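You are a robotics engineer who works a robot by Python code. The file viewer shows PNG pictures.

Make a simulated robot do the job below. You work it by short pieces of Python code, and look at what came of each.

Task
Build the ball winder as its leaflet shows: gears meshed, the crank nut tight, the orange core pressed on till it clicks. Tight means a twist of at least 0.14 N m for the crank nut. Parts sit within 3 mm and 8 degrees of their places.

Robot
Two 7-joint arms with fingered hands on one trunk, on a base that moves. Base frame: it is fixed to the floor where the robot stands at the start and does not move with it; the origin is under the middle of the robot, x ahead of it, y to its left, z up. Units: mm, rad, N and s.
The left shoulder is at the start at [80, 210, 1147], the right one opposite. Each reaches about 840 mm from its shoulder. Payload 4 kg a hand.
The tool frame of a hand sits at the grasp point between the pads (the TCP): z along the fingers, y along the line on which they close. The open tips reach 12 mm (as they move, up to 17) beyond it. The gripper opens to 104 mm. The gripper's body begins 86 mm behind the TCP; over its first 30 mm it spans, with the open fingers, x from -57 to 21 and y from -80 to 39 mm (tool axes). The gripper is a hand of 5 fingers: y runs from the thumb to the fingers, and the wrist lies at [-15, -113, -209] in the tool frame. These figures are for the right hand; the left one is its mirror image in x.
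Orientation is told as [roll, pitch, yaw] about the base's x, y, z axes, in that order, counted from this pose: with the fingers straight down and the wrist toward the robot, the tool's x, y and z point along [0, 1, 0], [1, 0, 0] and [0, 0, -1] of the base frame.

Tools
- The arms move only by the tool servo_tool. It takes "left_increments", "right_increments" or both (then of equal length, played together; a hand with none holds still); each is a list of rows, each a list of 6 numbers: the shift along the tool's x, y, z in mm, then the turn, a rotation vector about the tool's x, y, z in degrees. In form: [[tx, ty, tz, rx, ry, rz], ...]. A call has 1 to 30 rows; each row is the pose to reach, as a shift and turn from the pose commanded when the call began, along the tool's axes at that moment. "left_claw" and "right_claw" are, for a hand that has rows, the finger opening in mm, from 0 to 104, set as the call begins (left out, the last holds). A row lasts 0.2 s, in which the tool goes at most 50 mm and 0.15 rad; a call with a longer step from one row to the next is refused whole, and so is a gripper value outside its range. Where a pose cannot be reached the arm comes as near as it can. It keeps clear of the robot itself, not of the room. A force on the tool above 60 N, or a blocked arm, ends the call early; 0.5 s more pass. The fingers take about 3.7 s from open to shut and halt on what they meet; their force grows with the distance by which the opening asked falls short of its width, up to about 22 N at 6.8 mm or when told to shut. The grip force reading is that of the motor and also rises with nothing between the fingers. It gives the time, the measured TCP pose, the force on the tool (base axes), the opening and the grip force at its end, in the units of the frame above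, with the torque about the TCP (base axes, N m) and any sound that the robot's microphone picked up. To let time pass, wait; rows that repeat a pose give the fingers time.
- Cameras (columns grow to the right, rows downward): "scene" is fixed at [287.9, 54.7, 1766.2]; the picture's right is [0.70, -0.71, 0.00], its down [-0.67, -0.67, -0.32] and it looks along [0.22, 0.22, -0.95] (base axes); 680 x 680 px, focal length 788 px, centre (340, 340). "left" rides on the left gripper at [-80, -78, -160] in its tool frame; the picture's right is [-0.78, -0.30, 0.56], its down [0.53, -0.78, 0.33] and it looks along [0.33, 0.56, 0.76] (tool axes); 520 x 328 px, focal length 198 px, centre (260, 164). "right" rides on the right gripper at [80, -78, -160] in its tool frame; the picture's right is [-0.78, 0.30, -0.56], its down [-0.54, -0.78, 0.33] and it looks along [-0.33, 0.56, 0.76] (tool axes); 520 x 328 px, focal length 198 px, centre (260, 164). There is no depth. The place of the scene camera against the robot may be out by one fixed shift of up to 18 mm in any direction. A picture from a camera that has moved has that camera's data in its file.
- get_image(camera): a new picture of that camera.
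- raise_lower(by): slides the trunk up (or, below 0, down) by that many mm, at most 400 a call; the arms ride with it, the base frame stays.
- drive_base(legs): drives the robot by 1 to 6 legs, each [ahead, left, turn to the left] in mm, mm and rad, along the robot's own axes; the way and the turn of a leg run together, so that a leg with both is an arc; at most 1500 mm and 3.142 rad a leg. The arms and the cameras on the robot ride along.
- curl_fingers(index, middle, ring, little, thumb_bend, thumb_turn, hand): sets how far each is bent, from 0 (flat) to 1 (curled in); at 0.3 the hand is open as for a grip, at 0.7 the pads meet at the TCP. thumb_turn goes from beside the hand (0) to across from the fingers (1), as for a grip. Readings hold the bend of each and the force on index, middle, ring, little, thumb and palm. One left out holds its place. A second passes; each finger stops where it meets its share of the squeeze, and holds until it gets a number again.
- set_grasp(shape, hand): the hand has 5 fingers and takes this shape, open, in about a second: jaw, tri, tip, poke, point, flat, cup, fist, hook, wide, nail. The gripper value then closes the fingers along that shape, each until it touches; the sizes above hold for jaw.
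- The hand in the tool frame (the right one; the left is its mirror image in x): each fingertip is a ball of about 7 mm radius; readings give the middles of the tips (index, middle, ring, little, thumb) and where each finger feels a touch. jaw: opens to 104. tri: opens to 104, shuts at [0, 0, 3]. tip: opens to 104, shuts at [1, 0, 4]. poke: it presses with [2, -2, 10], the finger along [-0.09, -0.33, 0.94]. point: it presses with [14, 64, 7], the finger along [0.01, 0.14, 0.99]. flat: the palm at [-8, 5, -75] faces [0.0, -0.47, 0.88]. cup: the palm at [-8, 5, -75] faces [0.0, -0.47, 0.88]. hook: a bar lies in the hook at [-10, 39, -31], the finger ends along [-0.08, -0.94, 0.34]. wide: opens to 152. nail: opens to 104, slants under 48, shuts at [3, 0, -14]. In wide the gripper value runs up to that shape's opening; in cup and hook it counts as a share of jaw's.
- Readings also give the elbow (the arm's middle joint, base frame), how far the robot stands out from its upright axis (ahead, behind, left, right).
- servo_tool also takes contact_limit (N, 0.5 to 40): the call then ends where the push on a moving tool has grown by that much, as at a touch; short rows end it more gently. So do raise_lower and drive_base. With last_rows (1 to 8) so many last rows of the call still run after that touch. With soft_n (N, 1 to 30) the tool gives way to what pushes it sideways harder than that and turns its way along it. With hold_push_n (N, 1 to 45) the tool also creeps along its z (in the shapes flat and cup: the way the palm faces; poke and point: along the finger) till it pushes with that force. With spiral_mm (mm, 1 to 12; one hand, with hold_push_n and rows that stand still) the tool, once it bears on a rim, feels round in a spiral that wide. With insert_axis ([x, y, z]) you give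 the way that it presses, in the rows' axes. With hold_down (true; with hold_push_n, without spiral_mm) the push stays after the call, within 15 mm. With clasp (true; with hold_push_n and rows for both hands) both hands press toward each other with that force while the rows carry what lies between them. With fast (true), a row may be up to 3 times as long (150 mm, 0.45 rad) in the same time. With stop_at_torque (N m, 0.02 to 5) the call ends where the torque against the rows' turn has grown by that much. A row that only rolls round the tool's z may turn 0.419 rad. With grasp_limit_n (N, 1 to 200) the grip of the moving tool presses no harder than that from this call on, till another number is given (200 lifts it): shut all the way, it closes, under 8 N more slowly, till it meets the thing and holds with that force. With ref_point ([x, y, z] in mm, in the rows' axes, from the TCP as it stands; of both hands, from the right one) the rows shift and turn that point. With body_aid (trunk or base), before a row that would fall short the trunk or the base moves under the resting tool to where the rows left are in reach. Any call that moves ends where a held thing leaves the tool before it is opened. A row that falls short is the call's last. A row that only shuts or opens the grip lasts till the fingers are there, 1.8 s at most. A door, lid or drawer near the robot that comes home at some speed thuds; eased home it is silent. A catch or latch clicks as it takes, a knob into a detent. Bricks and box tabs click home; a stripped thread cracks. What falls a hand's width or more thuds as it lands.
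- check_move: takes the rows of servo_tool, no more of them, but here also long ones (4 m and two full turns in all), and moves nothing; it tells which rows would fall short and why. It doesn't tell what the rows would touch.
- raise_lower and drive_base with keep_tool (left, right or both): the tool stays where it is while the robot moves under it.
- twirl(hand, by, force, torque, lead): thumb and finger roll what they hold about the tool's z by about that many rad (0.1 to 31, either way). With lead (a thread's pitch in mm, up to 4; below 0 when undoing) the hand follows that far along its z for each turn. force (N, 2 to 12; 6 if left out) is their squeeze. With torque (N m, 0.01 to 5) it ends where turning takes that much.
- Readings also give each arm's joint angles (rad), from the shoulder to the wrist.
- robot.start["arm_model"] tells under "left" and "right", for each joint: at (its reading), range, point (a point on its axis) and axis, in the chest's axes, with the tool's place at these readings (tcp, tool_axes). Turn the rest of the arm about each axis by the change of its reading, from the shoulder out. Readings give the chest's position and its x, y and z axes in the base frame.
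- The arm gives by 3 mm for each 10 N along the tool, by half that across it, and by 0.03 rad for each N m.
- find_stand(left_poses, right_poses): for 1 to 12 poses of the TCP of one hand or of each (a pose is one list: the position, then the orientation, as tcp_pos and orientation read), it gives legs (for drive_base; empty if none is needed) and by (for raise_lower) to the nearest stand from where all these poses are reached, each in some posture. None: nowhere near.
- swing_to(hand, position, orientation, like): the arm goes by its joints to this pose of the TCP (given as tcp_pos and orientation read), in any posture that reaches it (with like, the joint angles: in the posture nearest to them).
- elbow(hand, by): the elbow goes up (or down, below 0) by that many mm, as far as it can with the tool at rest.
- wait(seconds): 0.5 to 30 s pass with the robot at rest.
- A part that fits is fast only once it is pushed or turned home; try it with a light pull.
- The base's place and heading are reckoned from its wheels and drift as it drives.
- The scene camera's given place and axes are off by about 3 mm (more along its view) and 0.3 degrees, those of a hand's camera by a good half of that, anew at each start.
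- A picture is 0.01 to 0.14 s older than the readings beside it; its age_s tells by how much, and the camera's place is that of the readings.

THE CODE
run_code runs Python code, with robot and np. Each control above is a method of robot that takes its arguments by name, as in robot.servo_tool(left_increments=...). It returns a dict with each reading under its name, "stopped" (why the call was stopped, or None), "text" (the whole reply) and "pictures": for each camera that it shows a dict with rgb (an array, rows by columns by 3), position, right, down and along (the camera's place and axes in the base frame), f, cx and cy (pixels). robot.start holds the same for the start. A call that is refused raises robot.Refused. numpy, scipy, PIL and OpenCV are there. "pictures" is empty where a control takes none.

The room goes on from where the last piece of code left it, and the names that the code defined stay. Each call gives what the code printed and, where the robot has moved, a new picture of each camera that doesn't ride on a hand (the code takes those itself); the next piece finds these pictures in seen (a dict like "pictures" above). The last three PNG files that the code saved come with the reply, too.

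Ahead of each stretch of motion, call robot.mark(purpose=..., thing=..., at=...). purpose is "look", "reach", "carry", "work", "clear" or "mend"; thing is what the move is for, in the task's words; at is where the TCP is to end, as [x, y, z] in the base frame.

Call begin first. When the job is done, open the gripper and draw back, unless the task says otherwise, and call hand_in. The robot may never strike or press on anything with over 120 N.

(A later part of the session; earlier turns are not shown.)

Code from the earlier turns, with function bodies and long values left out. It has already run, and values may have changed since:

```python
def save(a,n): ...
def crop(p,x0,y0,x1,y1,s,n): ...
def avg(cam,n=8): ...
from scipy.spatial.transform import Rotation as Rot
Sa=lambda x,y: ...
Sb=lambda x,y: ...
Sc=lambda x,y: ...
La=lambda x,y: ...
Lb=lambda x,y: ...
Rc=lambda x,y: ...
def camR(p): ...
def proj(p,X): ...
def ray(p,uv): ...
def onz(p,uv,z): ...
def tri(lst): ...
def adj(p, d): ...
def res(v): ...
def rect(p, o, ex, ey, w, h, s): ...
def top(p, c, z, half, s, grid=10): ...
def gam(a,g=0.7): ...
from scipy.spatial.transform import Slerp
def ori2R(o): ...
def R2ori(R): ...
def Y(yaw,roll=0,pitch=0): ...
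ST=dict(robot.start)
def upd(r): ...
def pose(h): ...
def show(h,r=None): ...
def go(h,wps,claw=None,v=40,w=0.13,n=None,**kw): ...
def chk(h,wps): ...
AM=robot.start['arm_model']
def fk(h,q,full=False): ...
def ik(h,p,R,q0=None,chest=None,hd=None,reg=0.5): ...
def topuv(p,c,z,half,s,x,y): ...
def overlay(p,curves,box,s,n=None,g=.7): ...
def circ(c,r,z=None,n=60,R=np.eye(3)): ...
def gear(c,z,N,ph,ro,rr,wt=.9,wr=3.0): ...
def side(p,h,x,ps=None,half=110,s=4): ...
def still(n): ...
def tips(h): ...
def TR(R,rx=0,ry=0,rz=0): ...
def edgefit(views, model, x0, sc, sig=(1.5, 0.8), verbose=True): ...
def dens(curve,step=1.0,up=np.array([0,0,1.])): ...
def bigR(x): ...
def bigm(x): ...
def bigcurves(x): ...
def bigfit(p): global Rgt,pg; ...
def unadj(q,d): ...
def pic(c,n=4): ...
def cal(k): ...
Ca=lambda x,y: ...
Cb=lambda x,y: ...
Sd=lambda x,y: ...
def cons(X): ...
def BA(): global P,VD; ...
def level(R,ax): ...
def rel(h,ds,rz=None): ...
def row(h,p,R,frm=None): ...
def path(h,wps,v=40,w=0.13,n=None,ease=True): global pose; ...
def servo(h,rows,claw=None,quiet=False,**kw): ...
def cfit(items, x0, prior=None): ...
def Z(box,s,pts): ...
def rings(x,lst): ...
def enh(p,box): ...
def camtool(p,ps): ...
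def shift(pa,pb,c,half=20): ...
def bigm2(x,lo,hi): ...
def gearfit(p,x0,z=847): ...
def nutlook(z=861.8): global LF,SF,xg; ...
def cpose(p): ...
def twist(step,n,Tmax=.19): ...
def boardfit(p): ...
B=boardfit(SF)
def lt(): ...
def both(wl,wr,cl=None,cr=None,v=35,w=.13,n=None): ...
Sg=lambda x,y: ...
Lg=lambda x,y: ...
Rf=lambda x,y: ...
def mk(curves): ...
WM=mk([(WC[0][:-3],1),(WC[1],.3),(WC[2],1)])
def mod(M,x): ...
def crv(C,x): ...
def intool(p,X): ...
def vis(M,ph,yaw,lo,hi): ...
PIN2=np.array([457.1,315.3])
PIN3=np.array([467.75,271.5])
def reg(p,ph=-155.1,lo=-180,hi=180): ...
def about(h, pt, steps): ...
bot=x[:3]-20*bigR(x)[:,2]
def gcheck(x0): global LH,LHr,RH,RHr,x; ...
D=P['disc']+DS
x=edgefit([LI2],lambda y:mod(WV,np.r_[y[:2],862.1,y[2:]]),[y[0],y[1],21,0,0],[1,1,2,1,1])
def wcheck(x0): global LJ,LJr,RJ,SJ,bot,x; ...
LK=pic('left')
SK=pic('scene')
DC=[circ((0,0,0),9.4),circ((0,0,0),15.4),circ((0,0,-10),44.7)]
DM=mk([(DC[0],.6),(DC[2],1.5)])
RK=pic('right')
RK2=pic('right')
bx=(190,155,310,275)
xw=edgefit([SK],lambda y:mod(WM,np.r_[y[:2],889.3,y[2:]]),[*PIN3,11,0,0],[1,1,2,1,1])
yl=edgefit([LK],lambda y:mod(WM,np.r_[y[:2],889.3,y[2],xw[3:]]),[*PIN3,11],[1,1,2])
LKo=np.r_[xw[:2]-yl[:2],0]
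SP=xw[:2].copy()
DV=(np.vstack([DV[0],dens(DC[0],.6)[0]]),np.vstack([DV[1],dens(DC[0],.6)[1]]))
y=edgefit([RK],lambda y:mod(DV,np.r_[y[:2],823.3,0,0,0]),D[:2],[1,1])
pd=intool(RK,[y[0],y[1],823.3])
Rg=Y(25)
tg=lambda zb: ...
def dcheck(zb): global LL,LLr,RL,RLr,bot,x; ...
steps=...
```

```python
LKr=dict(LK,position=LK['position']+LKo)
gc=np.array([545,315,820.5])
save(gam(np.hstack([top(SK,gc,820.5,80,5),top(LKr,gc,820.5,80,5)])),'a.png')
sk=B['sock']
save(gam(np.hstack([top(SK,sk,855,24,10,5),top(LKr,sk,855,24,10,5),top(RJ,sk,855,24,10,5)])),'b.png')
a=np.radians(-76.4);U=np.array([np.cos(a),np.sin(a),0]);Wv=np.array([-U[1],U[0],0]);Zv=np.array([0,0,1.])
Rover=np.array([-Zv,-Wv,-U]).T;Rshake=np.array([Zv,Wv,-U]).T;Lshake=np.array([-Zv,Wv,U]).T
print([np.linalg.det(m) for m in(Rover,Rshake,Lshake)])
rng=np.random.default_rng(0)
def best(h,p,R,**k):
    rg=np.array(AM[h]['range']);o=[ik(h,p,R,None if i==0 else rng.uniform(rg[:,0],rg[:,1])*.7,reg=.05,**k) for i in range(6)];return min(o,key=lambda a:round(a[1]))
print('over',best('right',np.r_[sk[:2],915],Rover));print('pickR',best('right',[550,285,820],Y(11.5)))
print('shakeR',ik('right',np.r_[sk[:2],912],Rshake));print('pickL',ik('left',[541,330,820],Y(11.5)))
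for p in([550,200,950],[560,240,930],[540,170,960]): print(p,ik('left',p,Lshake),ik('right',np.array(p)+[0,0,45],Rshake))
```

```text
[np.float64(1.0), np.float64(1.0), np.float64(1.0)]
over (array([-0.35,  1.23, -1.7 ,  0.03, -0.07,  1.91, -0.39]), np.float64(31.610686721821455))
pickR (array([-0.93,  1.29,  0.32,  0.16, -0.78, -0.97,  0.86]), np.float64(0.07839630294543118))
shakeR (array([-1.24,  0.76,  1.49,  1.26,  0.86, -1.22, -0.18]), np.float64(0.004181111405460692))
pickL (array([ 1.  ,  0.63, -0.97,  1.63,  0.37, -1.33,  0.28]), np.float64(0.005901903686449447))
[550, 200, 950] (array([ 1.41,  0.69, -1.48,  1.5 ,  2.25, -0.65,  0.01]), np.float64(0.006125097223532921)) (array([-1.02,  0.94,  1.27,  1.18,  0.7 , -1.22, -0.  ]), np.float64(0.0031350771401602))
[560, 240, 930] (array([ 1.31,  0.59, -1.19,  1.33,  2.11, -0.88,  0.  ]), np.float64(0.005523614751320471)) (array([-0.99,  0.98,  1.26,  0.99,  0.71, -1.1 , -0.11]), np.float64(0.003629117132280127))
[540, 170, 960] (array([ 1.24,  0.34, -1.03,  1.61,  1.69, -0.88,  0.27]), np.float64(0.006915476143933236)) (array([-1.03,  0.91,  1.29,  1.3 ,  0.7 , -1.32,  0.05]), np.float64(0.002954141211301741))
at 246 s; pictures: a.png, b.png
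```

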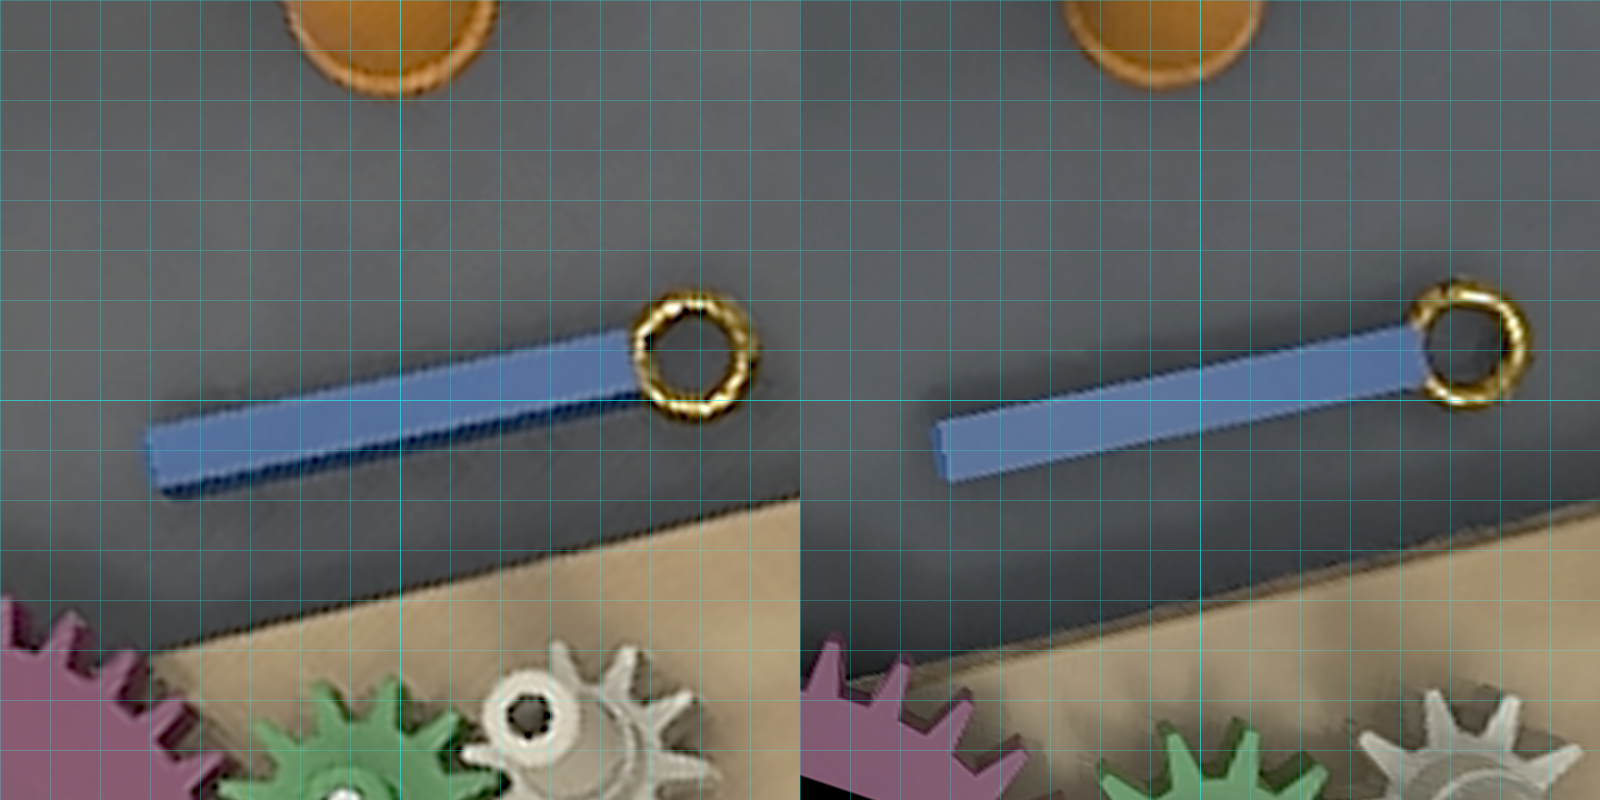

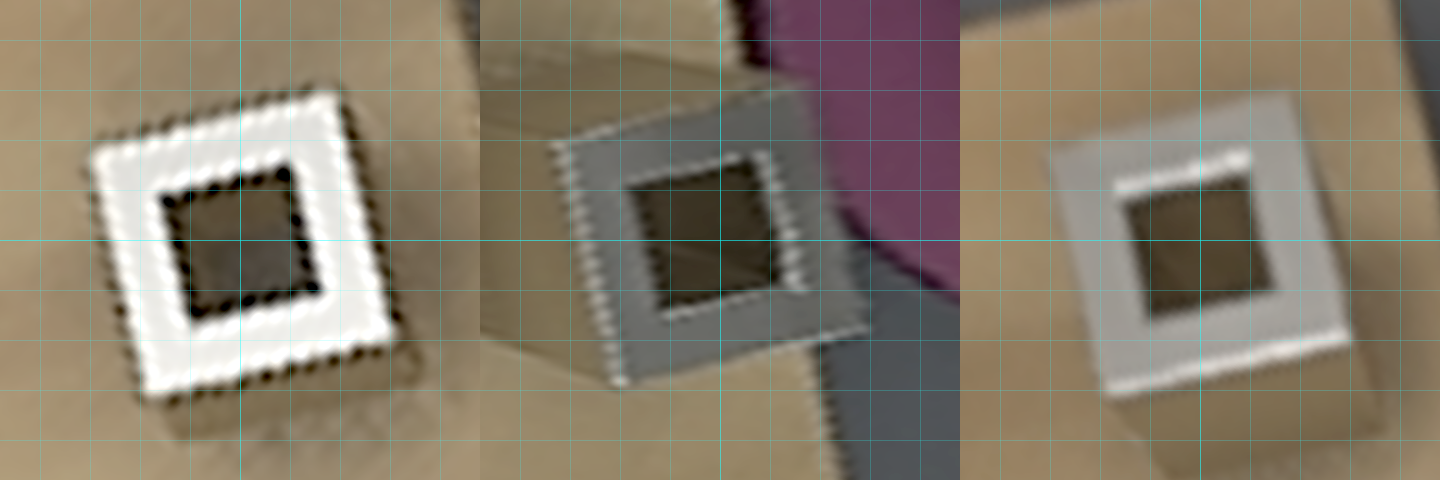

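```python
HO=np.array([520,150,975.])   # bar axis at the left grip
foot=np.array([534.4,365.4]);ga=np.radians(-78.2);ug=np.array([np.cos(ga),np.sin(ga)]);GP=foot+28*ug;print(GP)
wr=[((468,268,925),Y(25)),((505,160,985),Slerp([0,1],Rot.from_matrix([Y(25),Rshake]))(.55).as_matrix()),(HO+50*U+[0,0,52],Rshake)]
wl=[((560,335,905),Y(-8)),((*GP,850),Y(11.8))]
chk('right',wr)
robot.mark(purpose='clear',thing='purple disc',at=list(map(float,wr[-1][0])))
servo('right',still(1),claw=41)
if max(ST['right_finger forces'])<1.5:
    go('right',wr,claw=32,v=32,w=.125)
    robot.mark(purpose='reach',thing='blue yarn guide',at=[540,338,820])
    go('left',wl,claw=28,v=25,w=.125)
LM=pic('left');SM=pic('scene');RM=pic('right')
crop(gam(LM['rgb']),0,0,520,328,2,'a.png');crop(gam(RM['rgb']),0,0,520,328,2,'b.png');save(gam(top(LM,np.r_[GP,0],820.5,60,7)),'c.png')
```

```text
[540.13 337.99]
every row is in reach
right fingertips at the last pose, as now bent (base frame): [[549.0, 108.0, 1035.0], [549.0, 107.0, 1017.0], [544.0, 35.0, 1001.0], [544.0, 31.0, 989.0], [511.0, 97.0, 1026.0]]
t 247.4 stopped: None
right pos [467.1, 272.8, 875.9] ori [ 0.11 -0.92 24.87] F [-0.4, -0.1, -0.1] M [0.02, -0.03, -0.03] w 41.0 g 0.1
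 ff [0.1, 0.0, 0.0, 0.1, 0.1, 0.0] tips [[9.2, 27.1, 4.7], [-7.9, 28.4, 4.5], [-25.2, -8.0, -56.9], [-37.9, -7.5, -62.6], [0.3, -28.0, 2.3]] q [-1.175, 0.984, 0.435, 0.986, -0.606, -1.276, 0.358]
 > left_mean force: [-0.08, 0.14, 0.05]
 > right_mean force: [-0.08, -0.21, 0.23]
 > right joints allow a turn about the tool's z of: [0.873, -1.571]
 meas-cmd [ 0.1  0.3 -0.1]
t 251.0 stopped: None
right pos [532.8, 100.4, 1026.6] ori [90.36  0.11 13.29] F [0.0, 0.6, 0.4] M [-0.01, 0.03, 0.0] w 33.5 g 0.1
 ff [0.0, 0.0, 0.1, 0.0, 0.0, 0.0] tips [[8.3, 23.1, 4.1], [-8.6, 23.4, 4.5], [-25.3, -7.3, -54.9], [-35.4, -8.0, -62.5], [-0.5, -23.0, 3.0]] q [-0.962, 0.913, 1.337, 1.463, 0.688, -1.538, 0.12]
 > right joints allow a turn about the tool's z of: [1.222, -1.745]
 meas-cmd [ 1.04 -1.   -0.4 ]
t 254.0 stopped: None
left pos [540.5, 335.8, 848.2] ori [-0.17 -0.17 11.29] F [0.4, 0.7, 0.7] M [0.0, -0.02, 0.02] w 29.2 g 0.1
 ff [0.0, 0.0, 0.0, 0.1, 0.0, 0.0] tips [[-8.5, 21.3, 3.6], [8.9, 21.1, 3.0], [24.8, -7.1, -55.0], [35.8, -7.7, -60.8], [-0.1, -21.7, 3.1]] q [1.197, 1.127, -1.506, 1.665, 0.733, -1.147, 0.696]
 > left joints allow a turn about the tool's z of: [2.618, -2.793]
 meas-cmd [ 0.37 -2.19 -1.8 ]
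at 254 s; pictures: scene, a.png, b.png, c.png
```

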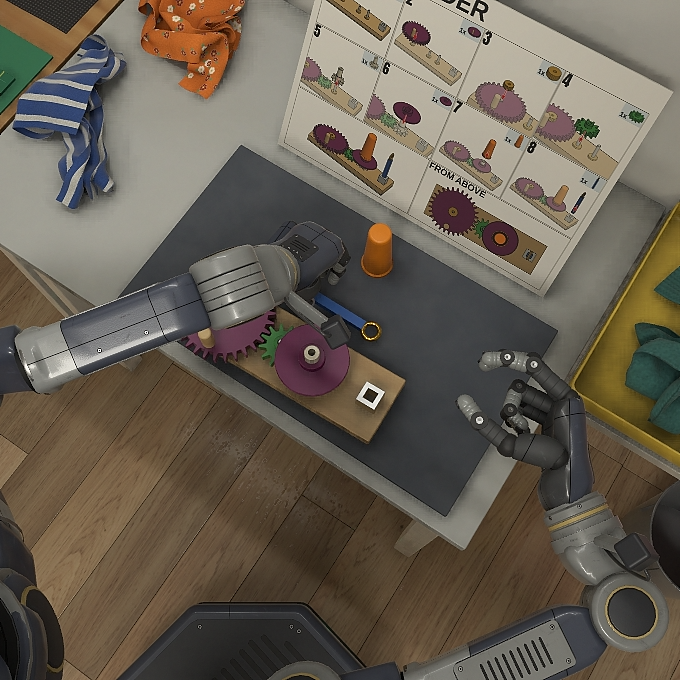

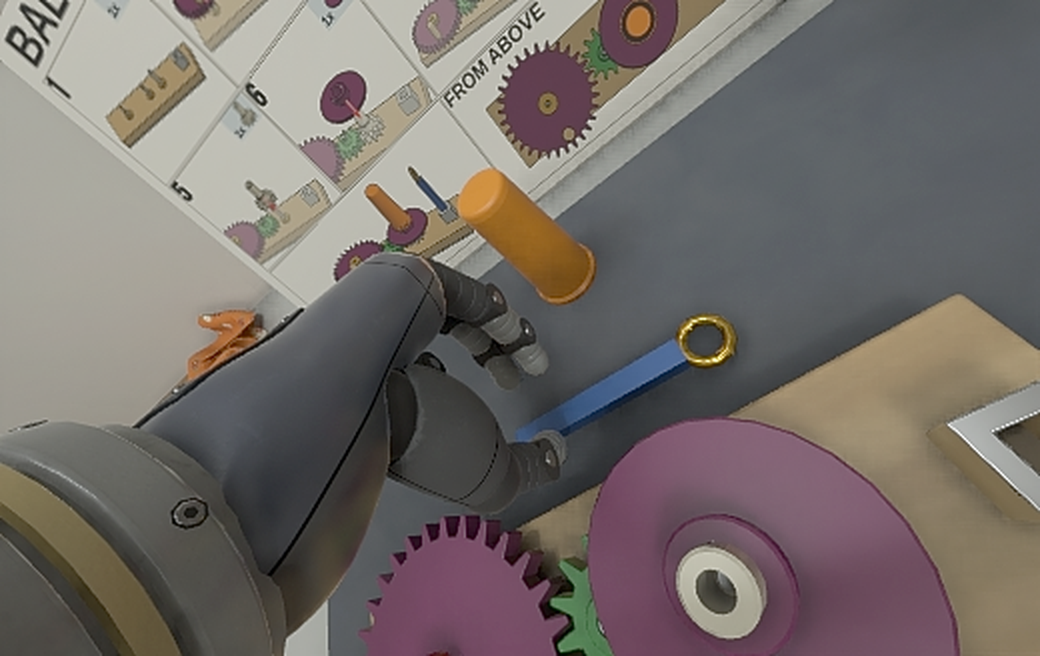

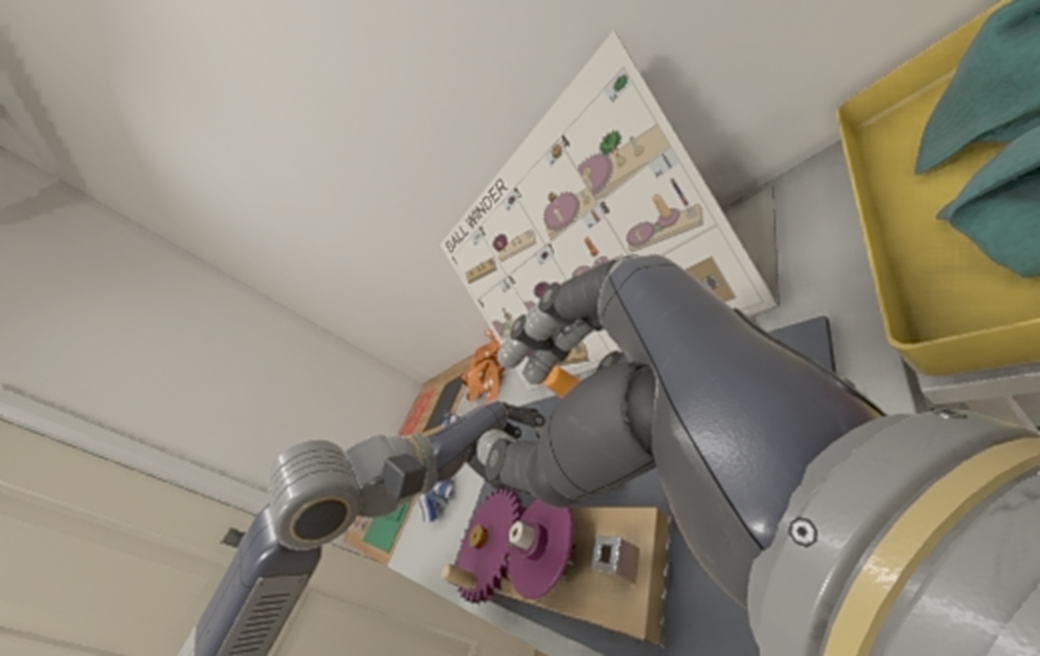

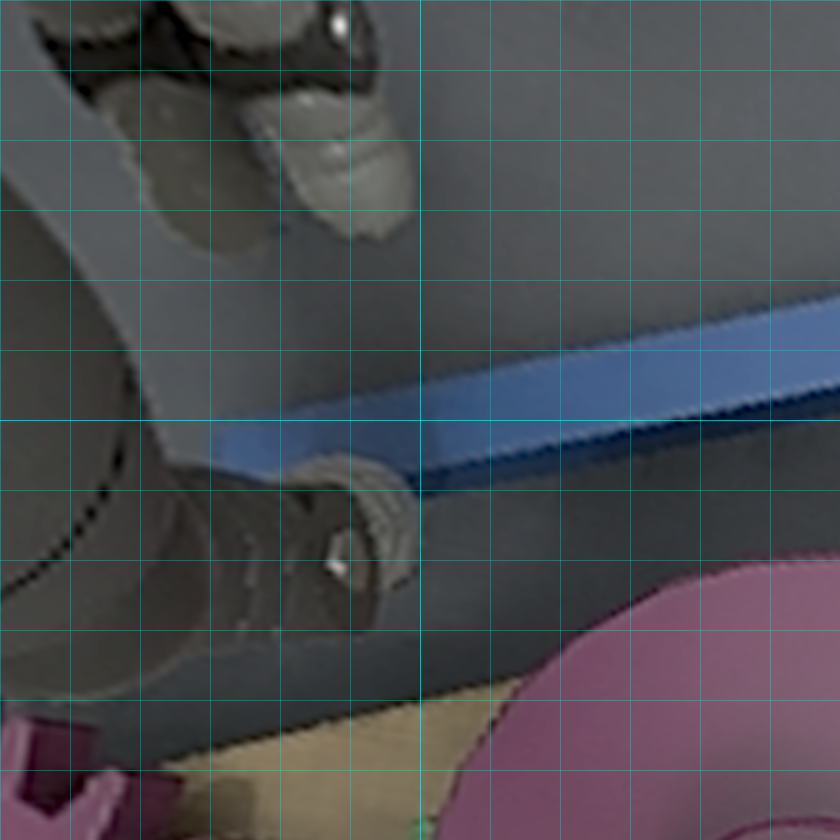

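```python
t=intool(LM,[539.0,338,820.5]);print(t)
d=[t[0],t[1]-.5]
servo('left',[[d[0],d[1],z,0,0,-.6] for z in (6,15,22,26,28.3)],claw=22)
servo('left',still(2),claw=0,grasp_limit_n=13)
LN=pic('left');overlay(LN,[],(200,140,380,260),6,'a.png')
```

```text
[ 1.59 -1.7  29.13]
t 255.3 stopped: None
left pos [537.6, 339.1, 820.6] ori [-0.11 -0.11 12.09] F [0.9, -0.7, 1.4] M [-0.02, 0.09, 0.03] w 22.8 g 0.0
 ff [0.0, 0.0, 0.0, 0.1, 1.6, 0.1] tips [[-8.7, 17.7, 4.0], [9.7, 18.3, 4.3], [24.8, -7.1, -55.0], [36.9, -7.9, -61.0], [-0.3, -19.1, 3.0]] q [1.213, 1.065, -1.55, 1.639, 0.663, -1.101, 0.705]
 > left_touch: [-, -, -, -, [-3.2, -21.7, 12.5]]
 > left joints allow a turn about the tool's z of: [2.793, -2.793]
 meas-cmd [-0.05  0.   -1.1 ]
t 257.0 stopped: None
left pos [537.5, 339.0, 820.9] ori [-0.11 -0.11 12.09] F [0.1, -0.7, -0.2] M [0.02, 0.0, 0.01] w 7.5 g 12.7
 ff [5.8, 6.4, 0.0, 0.1, 12.0, 0.0] tips [[-8.3, 10.8, 4.1], [9.1, 9.9, 4.0], [26.3, -7.2, -60.8], [36.2, -7.6, -66.6], [-0.1, -10.7, 2.7]] q [1.215, 1.065, -1.548, 1.641, 0.665, -1.103, 0.705]
 > left_mean force: [-0.19, -0.07, 0.72]
 > left_touch: [[-9.1, 5.8, 3.8], [8.9, 5.9, 3.0], -, -, [0.0, -6.0, 3.3]]
 > right_mean force: [-0.03, 0.09, 0.13]
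 > left joints allow a turn about the tool's z of: [2.793, -2.793]
 meas-cmd [-0.15 -0.1  -0.8 ]
at 257 s; pictures: scene, a.png
```

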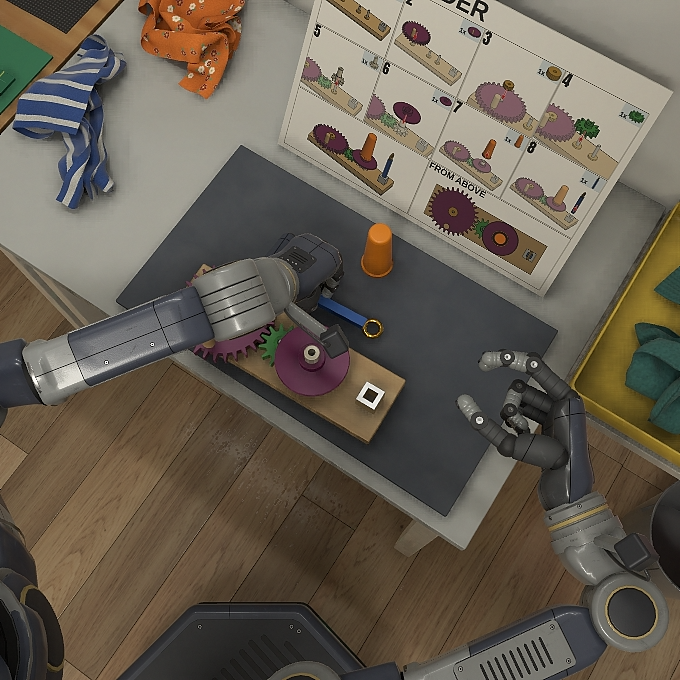

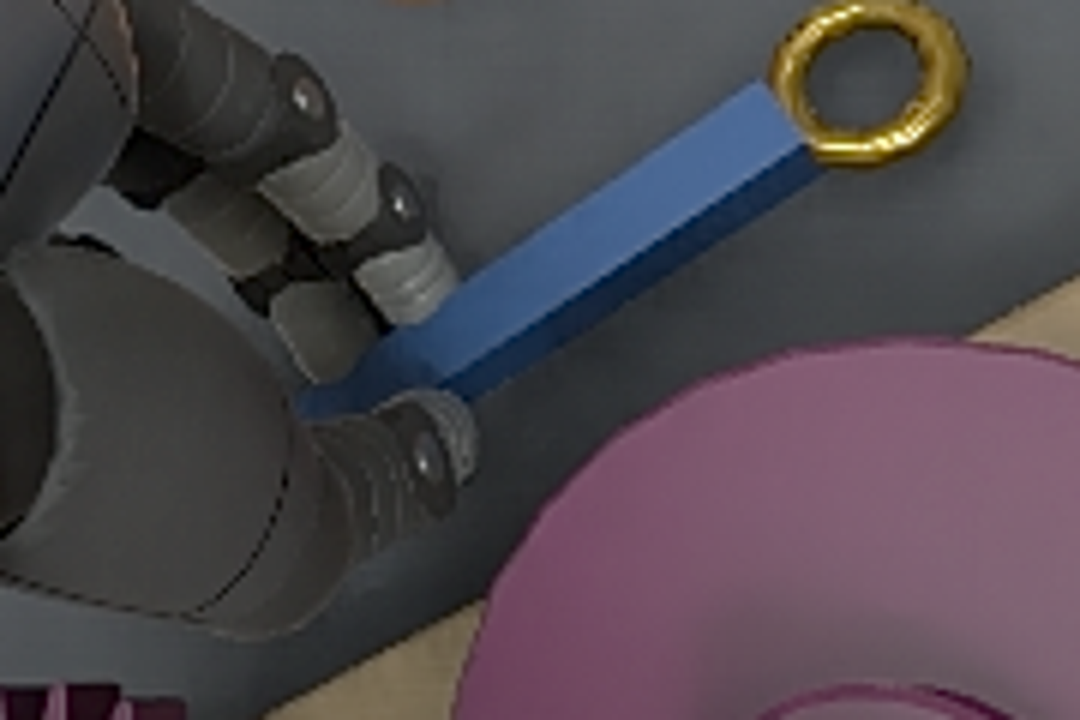

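```python
robot.mark(purpose='carry',thing='blue yarn guide',at=list(map(float,HO-6*U)))
servo('left',[[0,0,-z,0,0,0] for z in (4,10,15)])
LN2=pic('left')
def ringuv(p,box):
    a=p['rgb'][box[1]:box[3],box[0]:box[2]].astype(float);m=(a[...,0]>a[...,2]*2.2)&(a[...,1]>a[...,2]*1.8);ys,xs=np.nonzero(m);return np.array([xs.mean()+box[0]+.5,ys.mean()+box[1]+.5]),m.sum()
b=(315,125,380,180);print(ringuv(LN,b),ringuv(LN2,b))
overlay(LN2,[],(200,130,380,260),6,'a.png')
wl=[((540,336,895),Y(12)),((535,270,965),Slerp([0,1],Rot.from_matrix([Y(12),Lshake]))(.45).as_matrix()),(HO-6*U,Lshake)]
chk('left',wl)
```

```text
t 258.2 stopped: None
left pos [537.8, 338.6, 836.1] ori [ 0.   -0.11 12.09] F [-0.1, 0.1, -1.2] M [0.02, 0.03, 0.0] w 7.1 g 12.7
 ff [5.9, 6.6, 0.0, 0.0, 12.4, 0.1] tips [[-9.1, 11.0, 3.3], [9.1, 9.9, 4.0], [24.6, -4.6, -66.0], [37.4, -5.6, -70.2], [-0.1, -10.7, 2.7]] q [1.21, 1.105, -1.531, 1.66, 0.7, -1.133, 0.712]
 > left_touch: [[-9.0, 6.1, 3.7], [9.3, 5.0, 4.0], -, -, [0.1, -6.5, 2.8]]
 > left joints allow a turn about the tool's z of: [2.793, -2.793]
 meas-cmd [ 0.15 -0.5  -0.6 ]
(array([346.09, 152.86]), np.int64(439)) (array([347.25, 154.4 ]), np.int64(450))
every row is in reach
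left fingertips at the last pose, as now bent (base frame): [[530.0, 155.0, 983.0], [529.0, 154.0, 965.0], [499.0, 219.0, 949.0], [496.0, 224.0, 937.0], [508.0, 150.0, 974.0]]
at 258 s; pictures: scene, a.png
```

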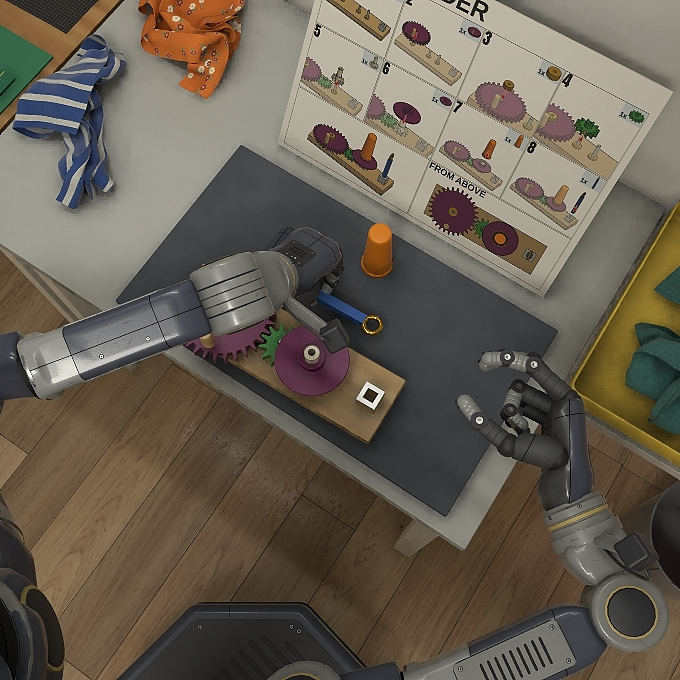

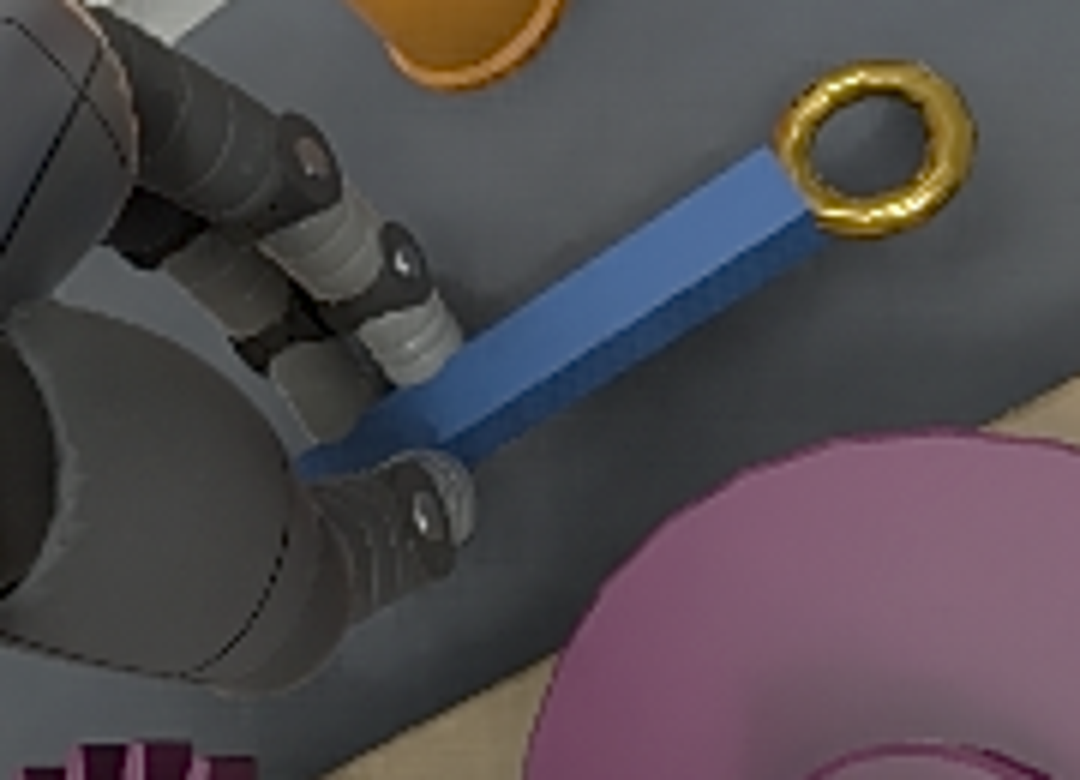

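```python
go('left',wl,v=28,w=.12)
LO=pic('left');RO=pic('right');SO=pic('scene')
# guide model: origin at foot centre, z along the bar, x = ring's axis
def box(a,h0,h1):
    c=[(a,a),(-a,a),(-a,-a),(a,-a)]
    return [np.array([[*q,h0],[*q,h1]]) for q in c]+[np.array([[*q,h] for q in c+c[:1]]) for h in(h0,h1)]
RX=Rot.from_euler('y',90,degrees=True).as_matrix()
YC=box(6,0,100)+[circ((0,0,110.5),13,R=RX),circ((0,0,110.5),8,R=RX)]
x=np.r_[HO-[0,0,26.5],-76.4,0,0]
overlay(LO,crv(YC,x),(200,130,380,260),6,'a.png');overlay(RO,crv(YC,x),(170,140,350,270),6,'b.png');overlay(SO,crv(YC,x),(380,290,540,440),6,'c.png')
```

```text
t 261.9 stopped: None
left pos [519.2, 156.3, 976.4] ori [-90.07   0.23  13.35] F [-0.5, -0.6, -0.1] M [0.01, 0.01, -0.01] w 6.9 g 13.3
 ff [5.3, 7.3, 0.0, 0.1, 12.5, 0.0] tips [[-8.9, 10.3, 4.0], [9.1, 9.9, 4.0], [24.6, -4.6, -66.0], [37.4, -5.6, -70.2], [-0.1, -12.4, 3.4]] q [1.407, 0.318, -1.199, 1.731, 1.641, -0.867, 0.356]
 > left_touch: [[-8.8, 6.3, 4.1], [8.3, 5.3, 3.9], -, -, [1.1, -5.0, 2.9]]
 > left joints allow a turn about the tool's z of: [2.269, -3.142]
 meas-cmd [0.61 0.47 1.4 ]
at 262 s; pictures: scene, a.png, b.png, c.png
```

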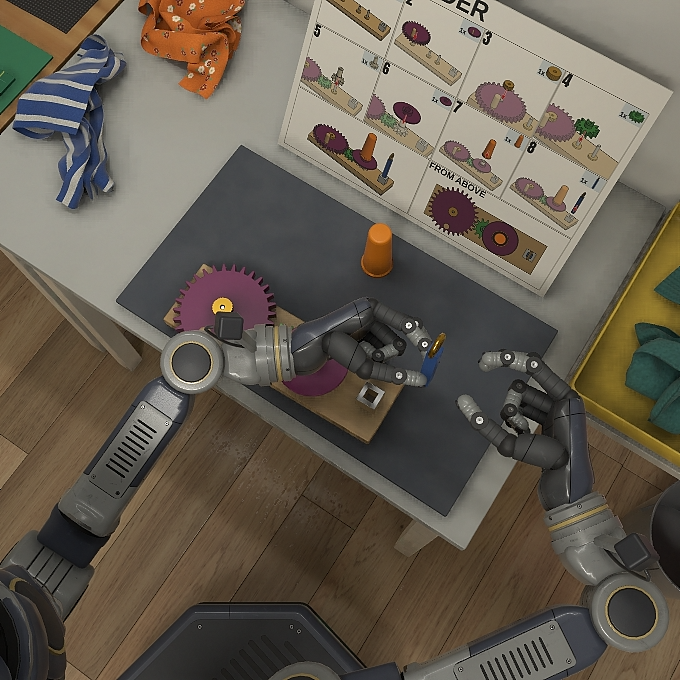

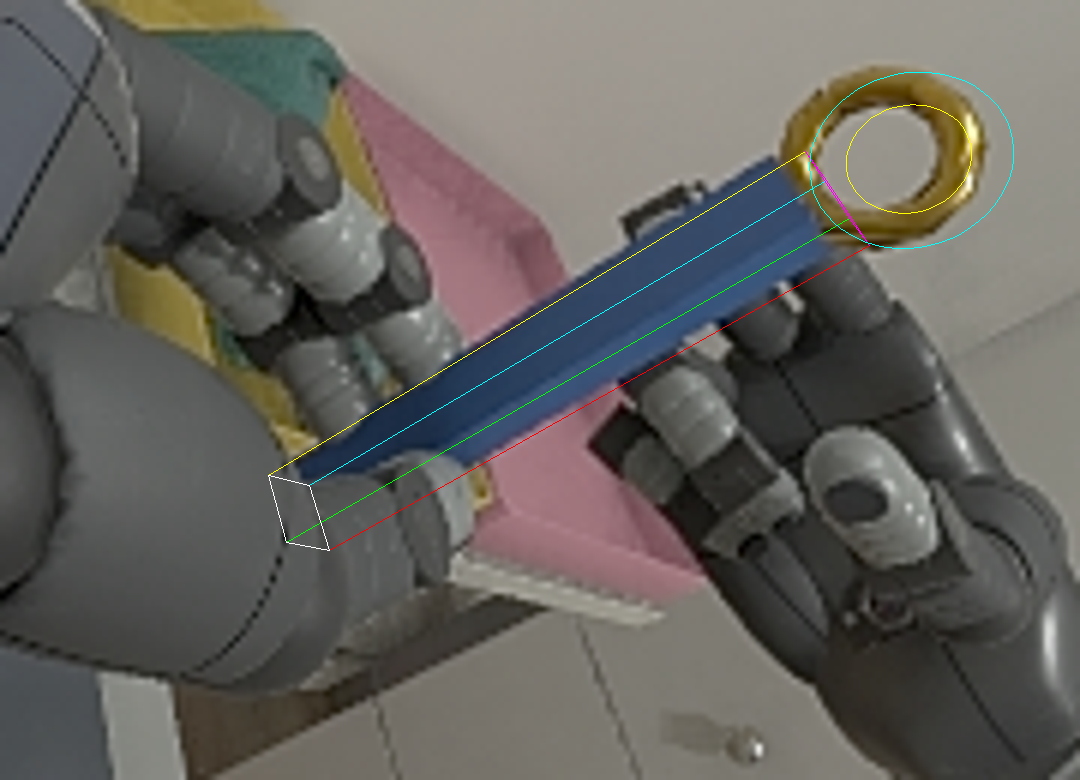

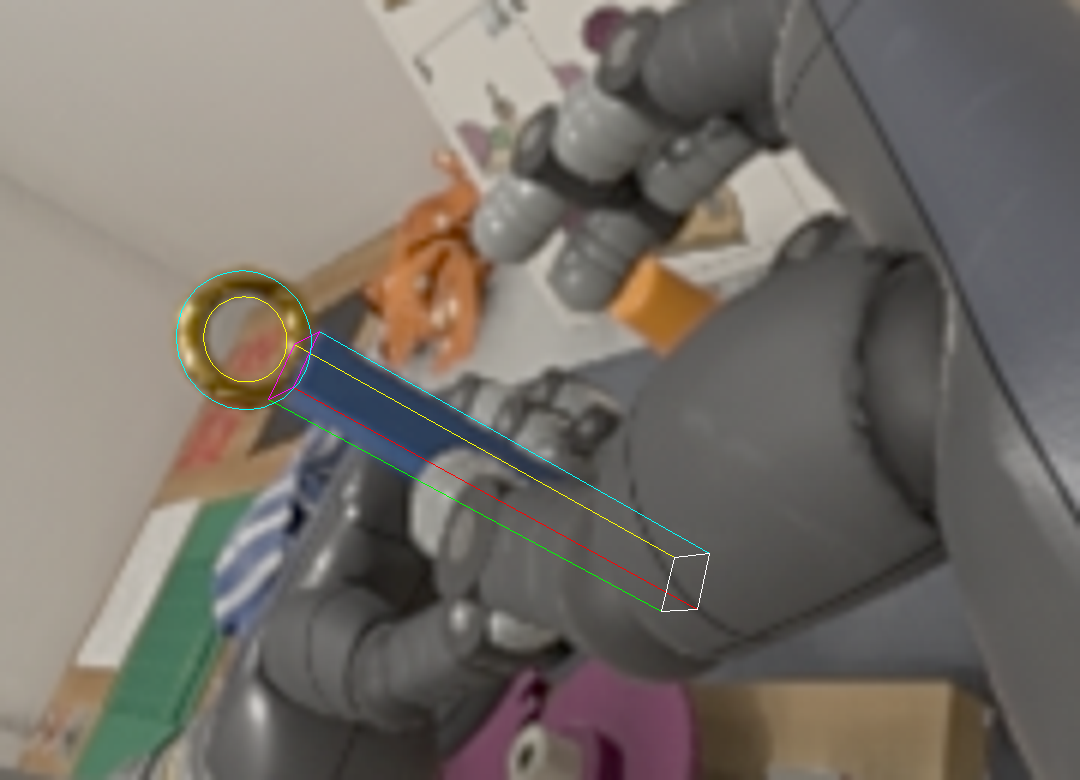

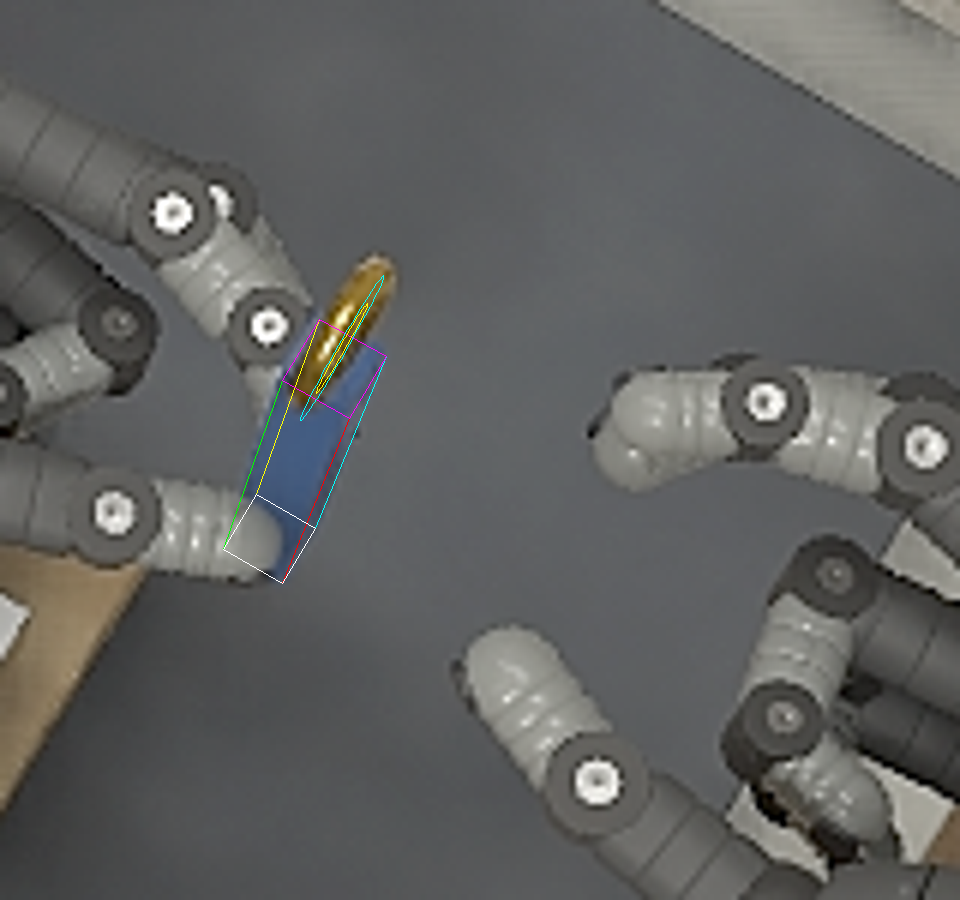

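```python
rc=tri([(RO,(170+243/6,140+338/6)),(SO,(380+343/6,290+335/6))]);print(rc,tri([(LO,(200+882/6,130+157/6)),(SO,(380+343/6,290+335/6))]))
ax=HO+(rc-HO)*52/(rc[2]-HO[2]);t=intool(RO,ax);print(t)
d=np.array([0,t[1]-.2,t[2]-3.0])
robot.mark(purpose='reach',thing='blue yarn guide',at=list(map(float,ax+3*U)))
servo('right',[[0,d[1]*min(1,2*f),d[2]*f,0,0,0] for f in(.12,.35,.6,.8,.93,1)],claw=24)
SO=pic('scene');LO=pic('left');overlay(SO,[],(380,310,500,420),8,'c.png');overlay(LO,[],(200,130,380,260),6,'a.png')
```

```text
[ 520.75  151.34 1059.53] [ 522.01  151.38 1056.62]
[-1.84  0.15 50.81]
t 263.6 stopped: None
right pos [521.3, 146.8, 1025.9] ori [90.3   0.11 13.35] F [-0.1, -0.3, -0.5] M [0.0, 0.04, 0.02] w 22.0 g 0.0
 ff [0.0, 0.1, 0.0, 0.0, 0.1, 0.0] tips [[8.7, 19.5, 3.7], [-8.9, 18.6, 4.0], [-25.3, -7.3, -54.9], [-37.3, -7.9, -62.5], [0.0, -19.0, 2.7]] q [-1.08, 0.927, 1.351, 1.457, 0.658, -1.424, 0.11]
 > left_touch: [[-9.4, 6.4, 3.9], [8.8, 5.4, 3.2], -, -, [1.8, -5.6, 2.7]]
 > right joints allow a turn about the tool's z of: [2.443, -1.745]
 meas-cmd [ 0.83 -1.06 -1.1 ]
at 264 s; pictures: scene, c.png, a.png
```

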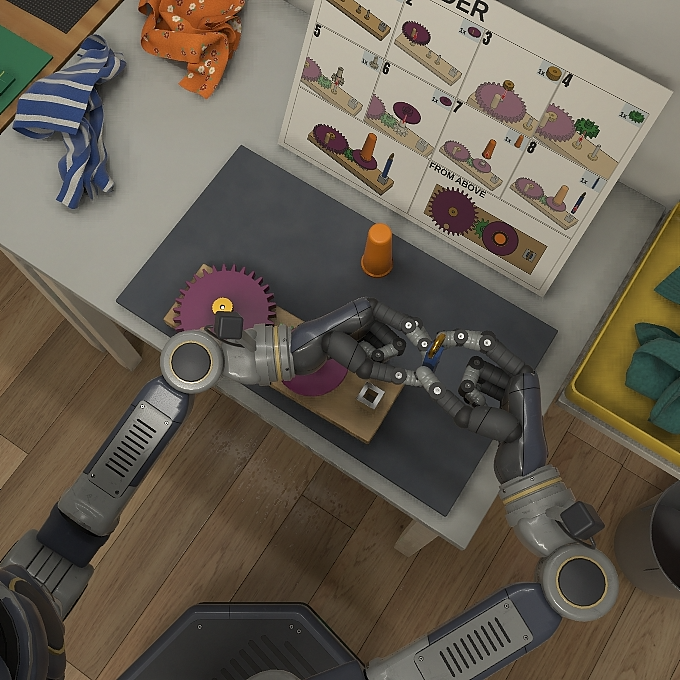

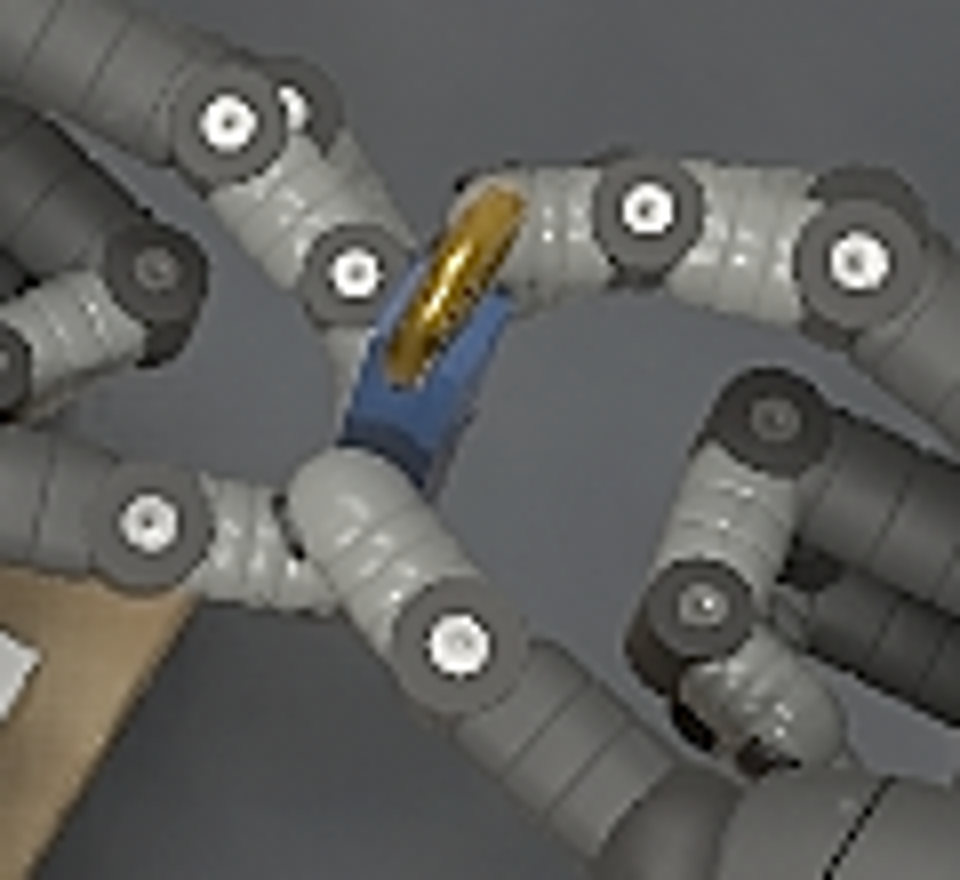

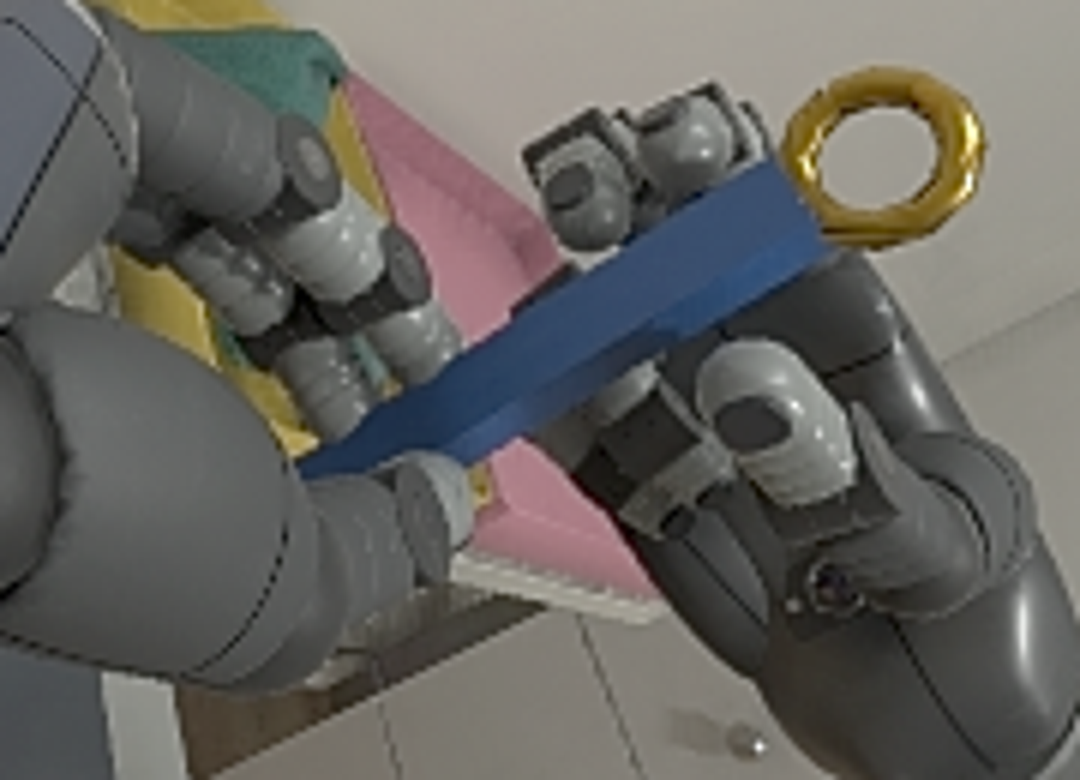

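```python
servo('right',still(2),claw=0,grasp_limit_n=14);show('left')
ff=ST['right_finger forces'];tc=ST['right_touch']
if min(ff[0],ff[1])>1.5 and ff[4]>6:
    robot.mark(purpose='clear',thing='blue yarn guide',at=list(map(float,HO-46*U)))
    servo('left',still(1),claw=26);show('right')
SO=pic('scene');LO=pic('left');overlay(SO,[],(380,310,500,420),8,'c.png');overlay(LO,[],(200,130,380,260),6,'a.png')
```

```text
t 265.3 stopped: None
right pos [521.5, 146.7, 1026.0] ori [90.36  0.23 13.41] F [1.4, 0.3, 1.2] M [-0.04, 0.02, -0.02] w 8.0 g 13.7
 ff [7.5, 5.6, 0.0, 0.0, 13.0, 0.0] tips [[9.3, 9.1, 4.1], [-9.4, 10.0, 3.7], [-24.8, -6.5, -61.2], [-36.2, -7.5, -67.2], [-0.6, -11.9, 3.4]] q [-1.08, 0.927, 1.351, 1.457, 0.658, -1.424, 0.112]
 > left_mean force: [-0.25, -0.16, -0.32]
 > left_touch: [[-8.4, 5.2, 4.3], [9.3, 4.1, 4.2], -, -, [0.5, -6.9, 3.5]]
 > right_mean force: [0.27, 0.21, 0.19]
 > right_touch: [[9.5, 4.1, 4.3], [-9.5, 4.7, 4.0], -, -, [-0.6, -7.4, 2.9]]
 > right joints allow a turn about the tool's z of: [2.443, -1.745]
 meas-cmd [ 1.03 -1.16 -1.  ]
t 265.3 stopped: None
left pos [519.2, 156.5, 976.3] ori [-90.01   0.23  13.35] F [-0.6, 0.1, -0.9] M [0.05, -0.05, 0.03] w 7.0 g 12.8
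 ff [5.2, 7.4, 0.1, 0.0, 12.8, 0.0] tips [[-8.9, 10.3, 4.0], [9.1, 9.9, 4.0], [24.6, -4.6, -66.0], [37.4, -5.6, -70.2], [0.7, -11.6, 3.6]] q [1.405, 0.319, -1.199, 1.733, 1.641, -0.867, 0.358]
t 266.8 stopped: None
left pos [519.2, 156.5, 976.3] ori [-90.01   0.23  13.35] F [0.7, -0.3, 0.2] M [0.01, -0.01, -0.05] w 26.5 g 0.2
 ff [0.0, 0.0, 0.0, 0.0, 0.1, 0.0] tips [[-9.3, 19.7, 3.9], [8.9, 20.0, 4.6], [25.6, -6.0, -57.5], [37.1, -7.9, -63.3], [-0.3, -21.1, 2.8]] q [1.405, 0.319, -1.199, 1.733, 1.641, -0.867, 0.36]
 > left_mean force: [-0.11, 0.07, -0.31]
 > right_mean force: [-0.23, 0.14, -0.05]
 > right_touch: [[8.1, 4.8, 3.6], [-8.8, 5.7, 3.4], -, -, [-0.9, -7.0, 2.9]]
 > left joints allow a turn about the tool's z of: [2.269, -3.142]
 meas-cmd [0.61 0.67 1.3 ]
t 266.8 stopped: None
right pos [521.5, 146.6, 1026.0] ori [90.3   0.11 13.41] F [-0.4, -0.6, 0.1] M [0.0, -0.01, 0.0] w 7.9 g 13.8
 ff [7.2, 5.8, 0.0, 0.0, 13.1, 0.0] tips [[8.2, 8.8, 4.2], [-9.4, 10.0, 3.7], [-26.5, -5.2, -65.2], [-36.5, -6.4, -69.9], [-0.6, -11.9, 3.4]] q [-1.08, 0.927, 1.349, 1.457, 0.658, -1.424, 0.11]
at 267 s; pictures: scene, c.png, a.png
```

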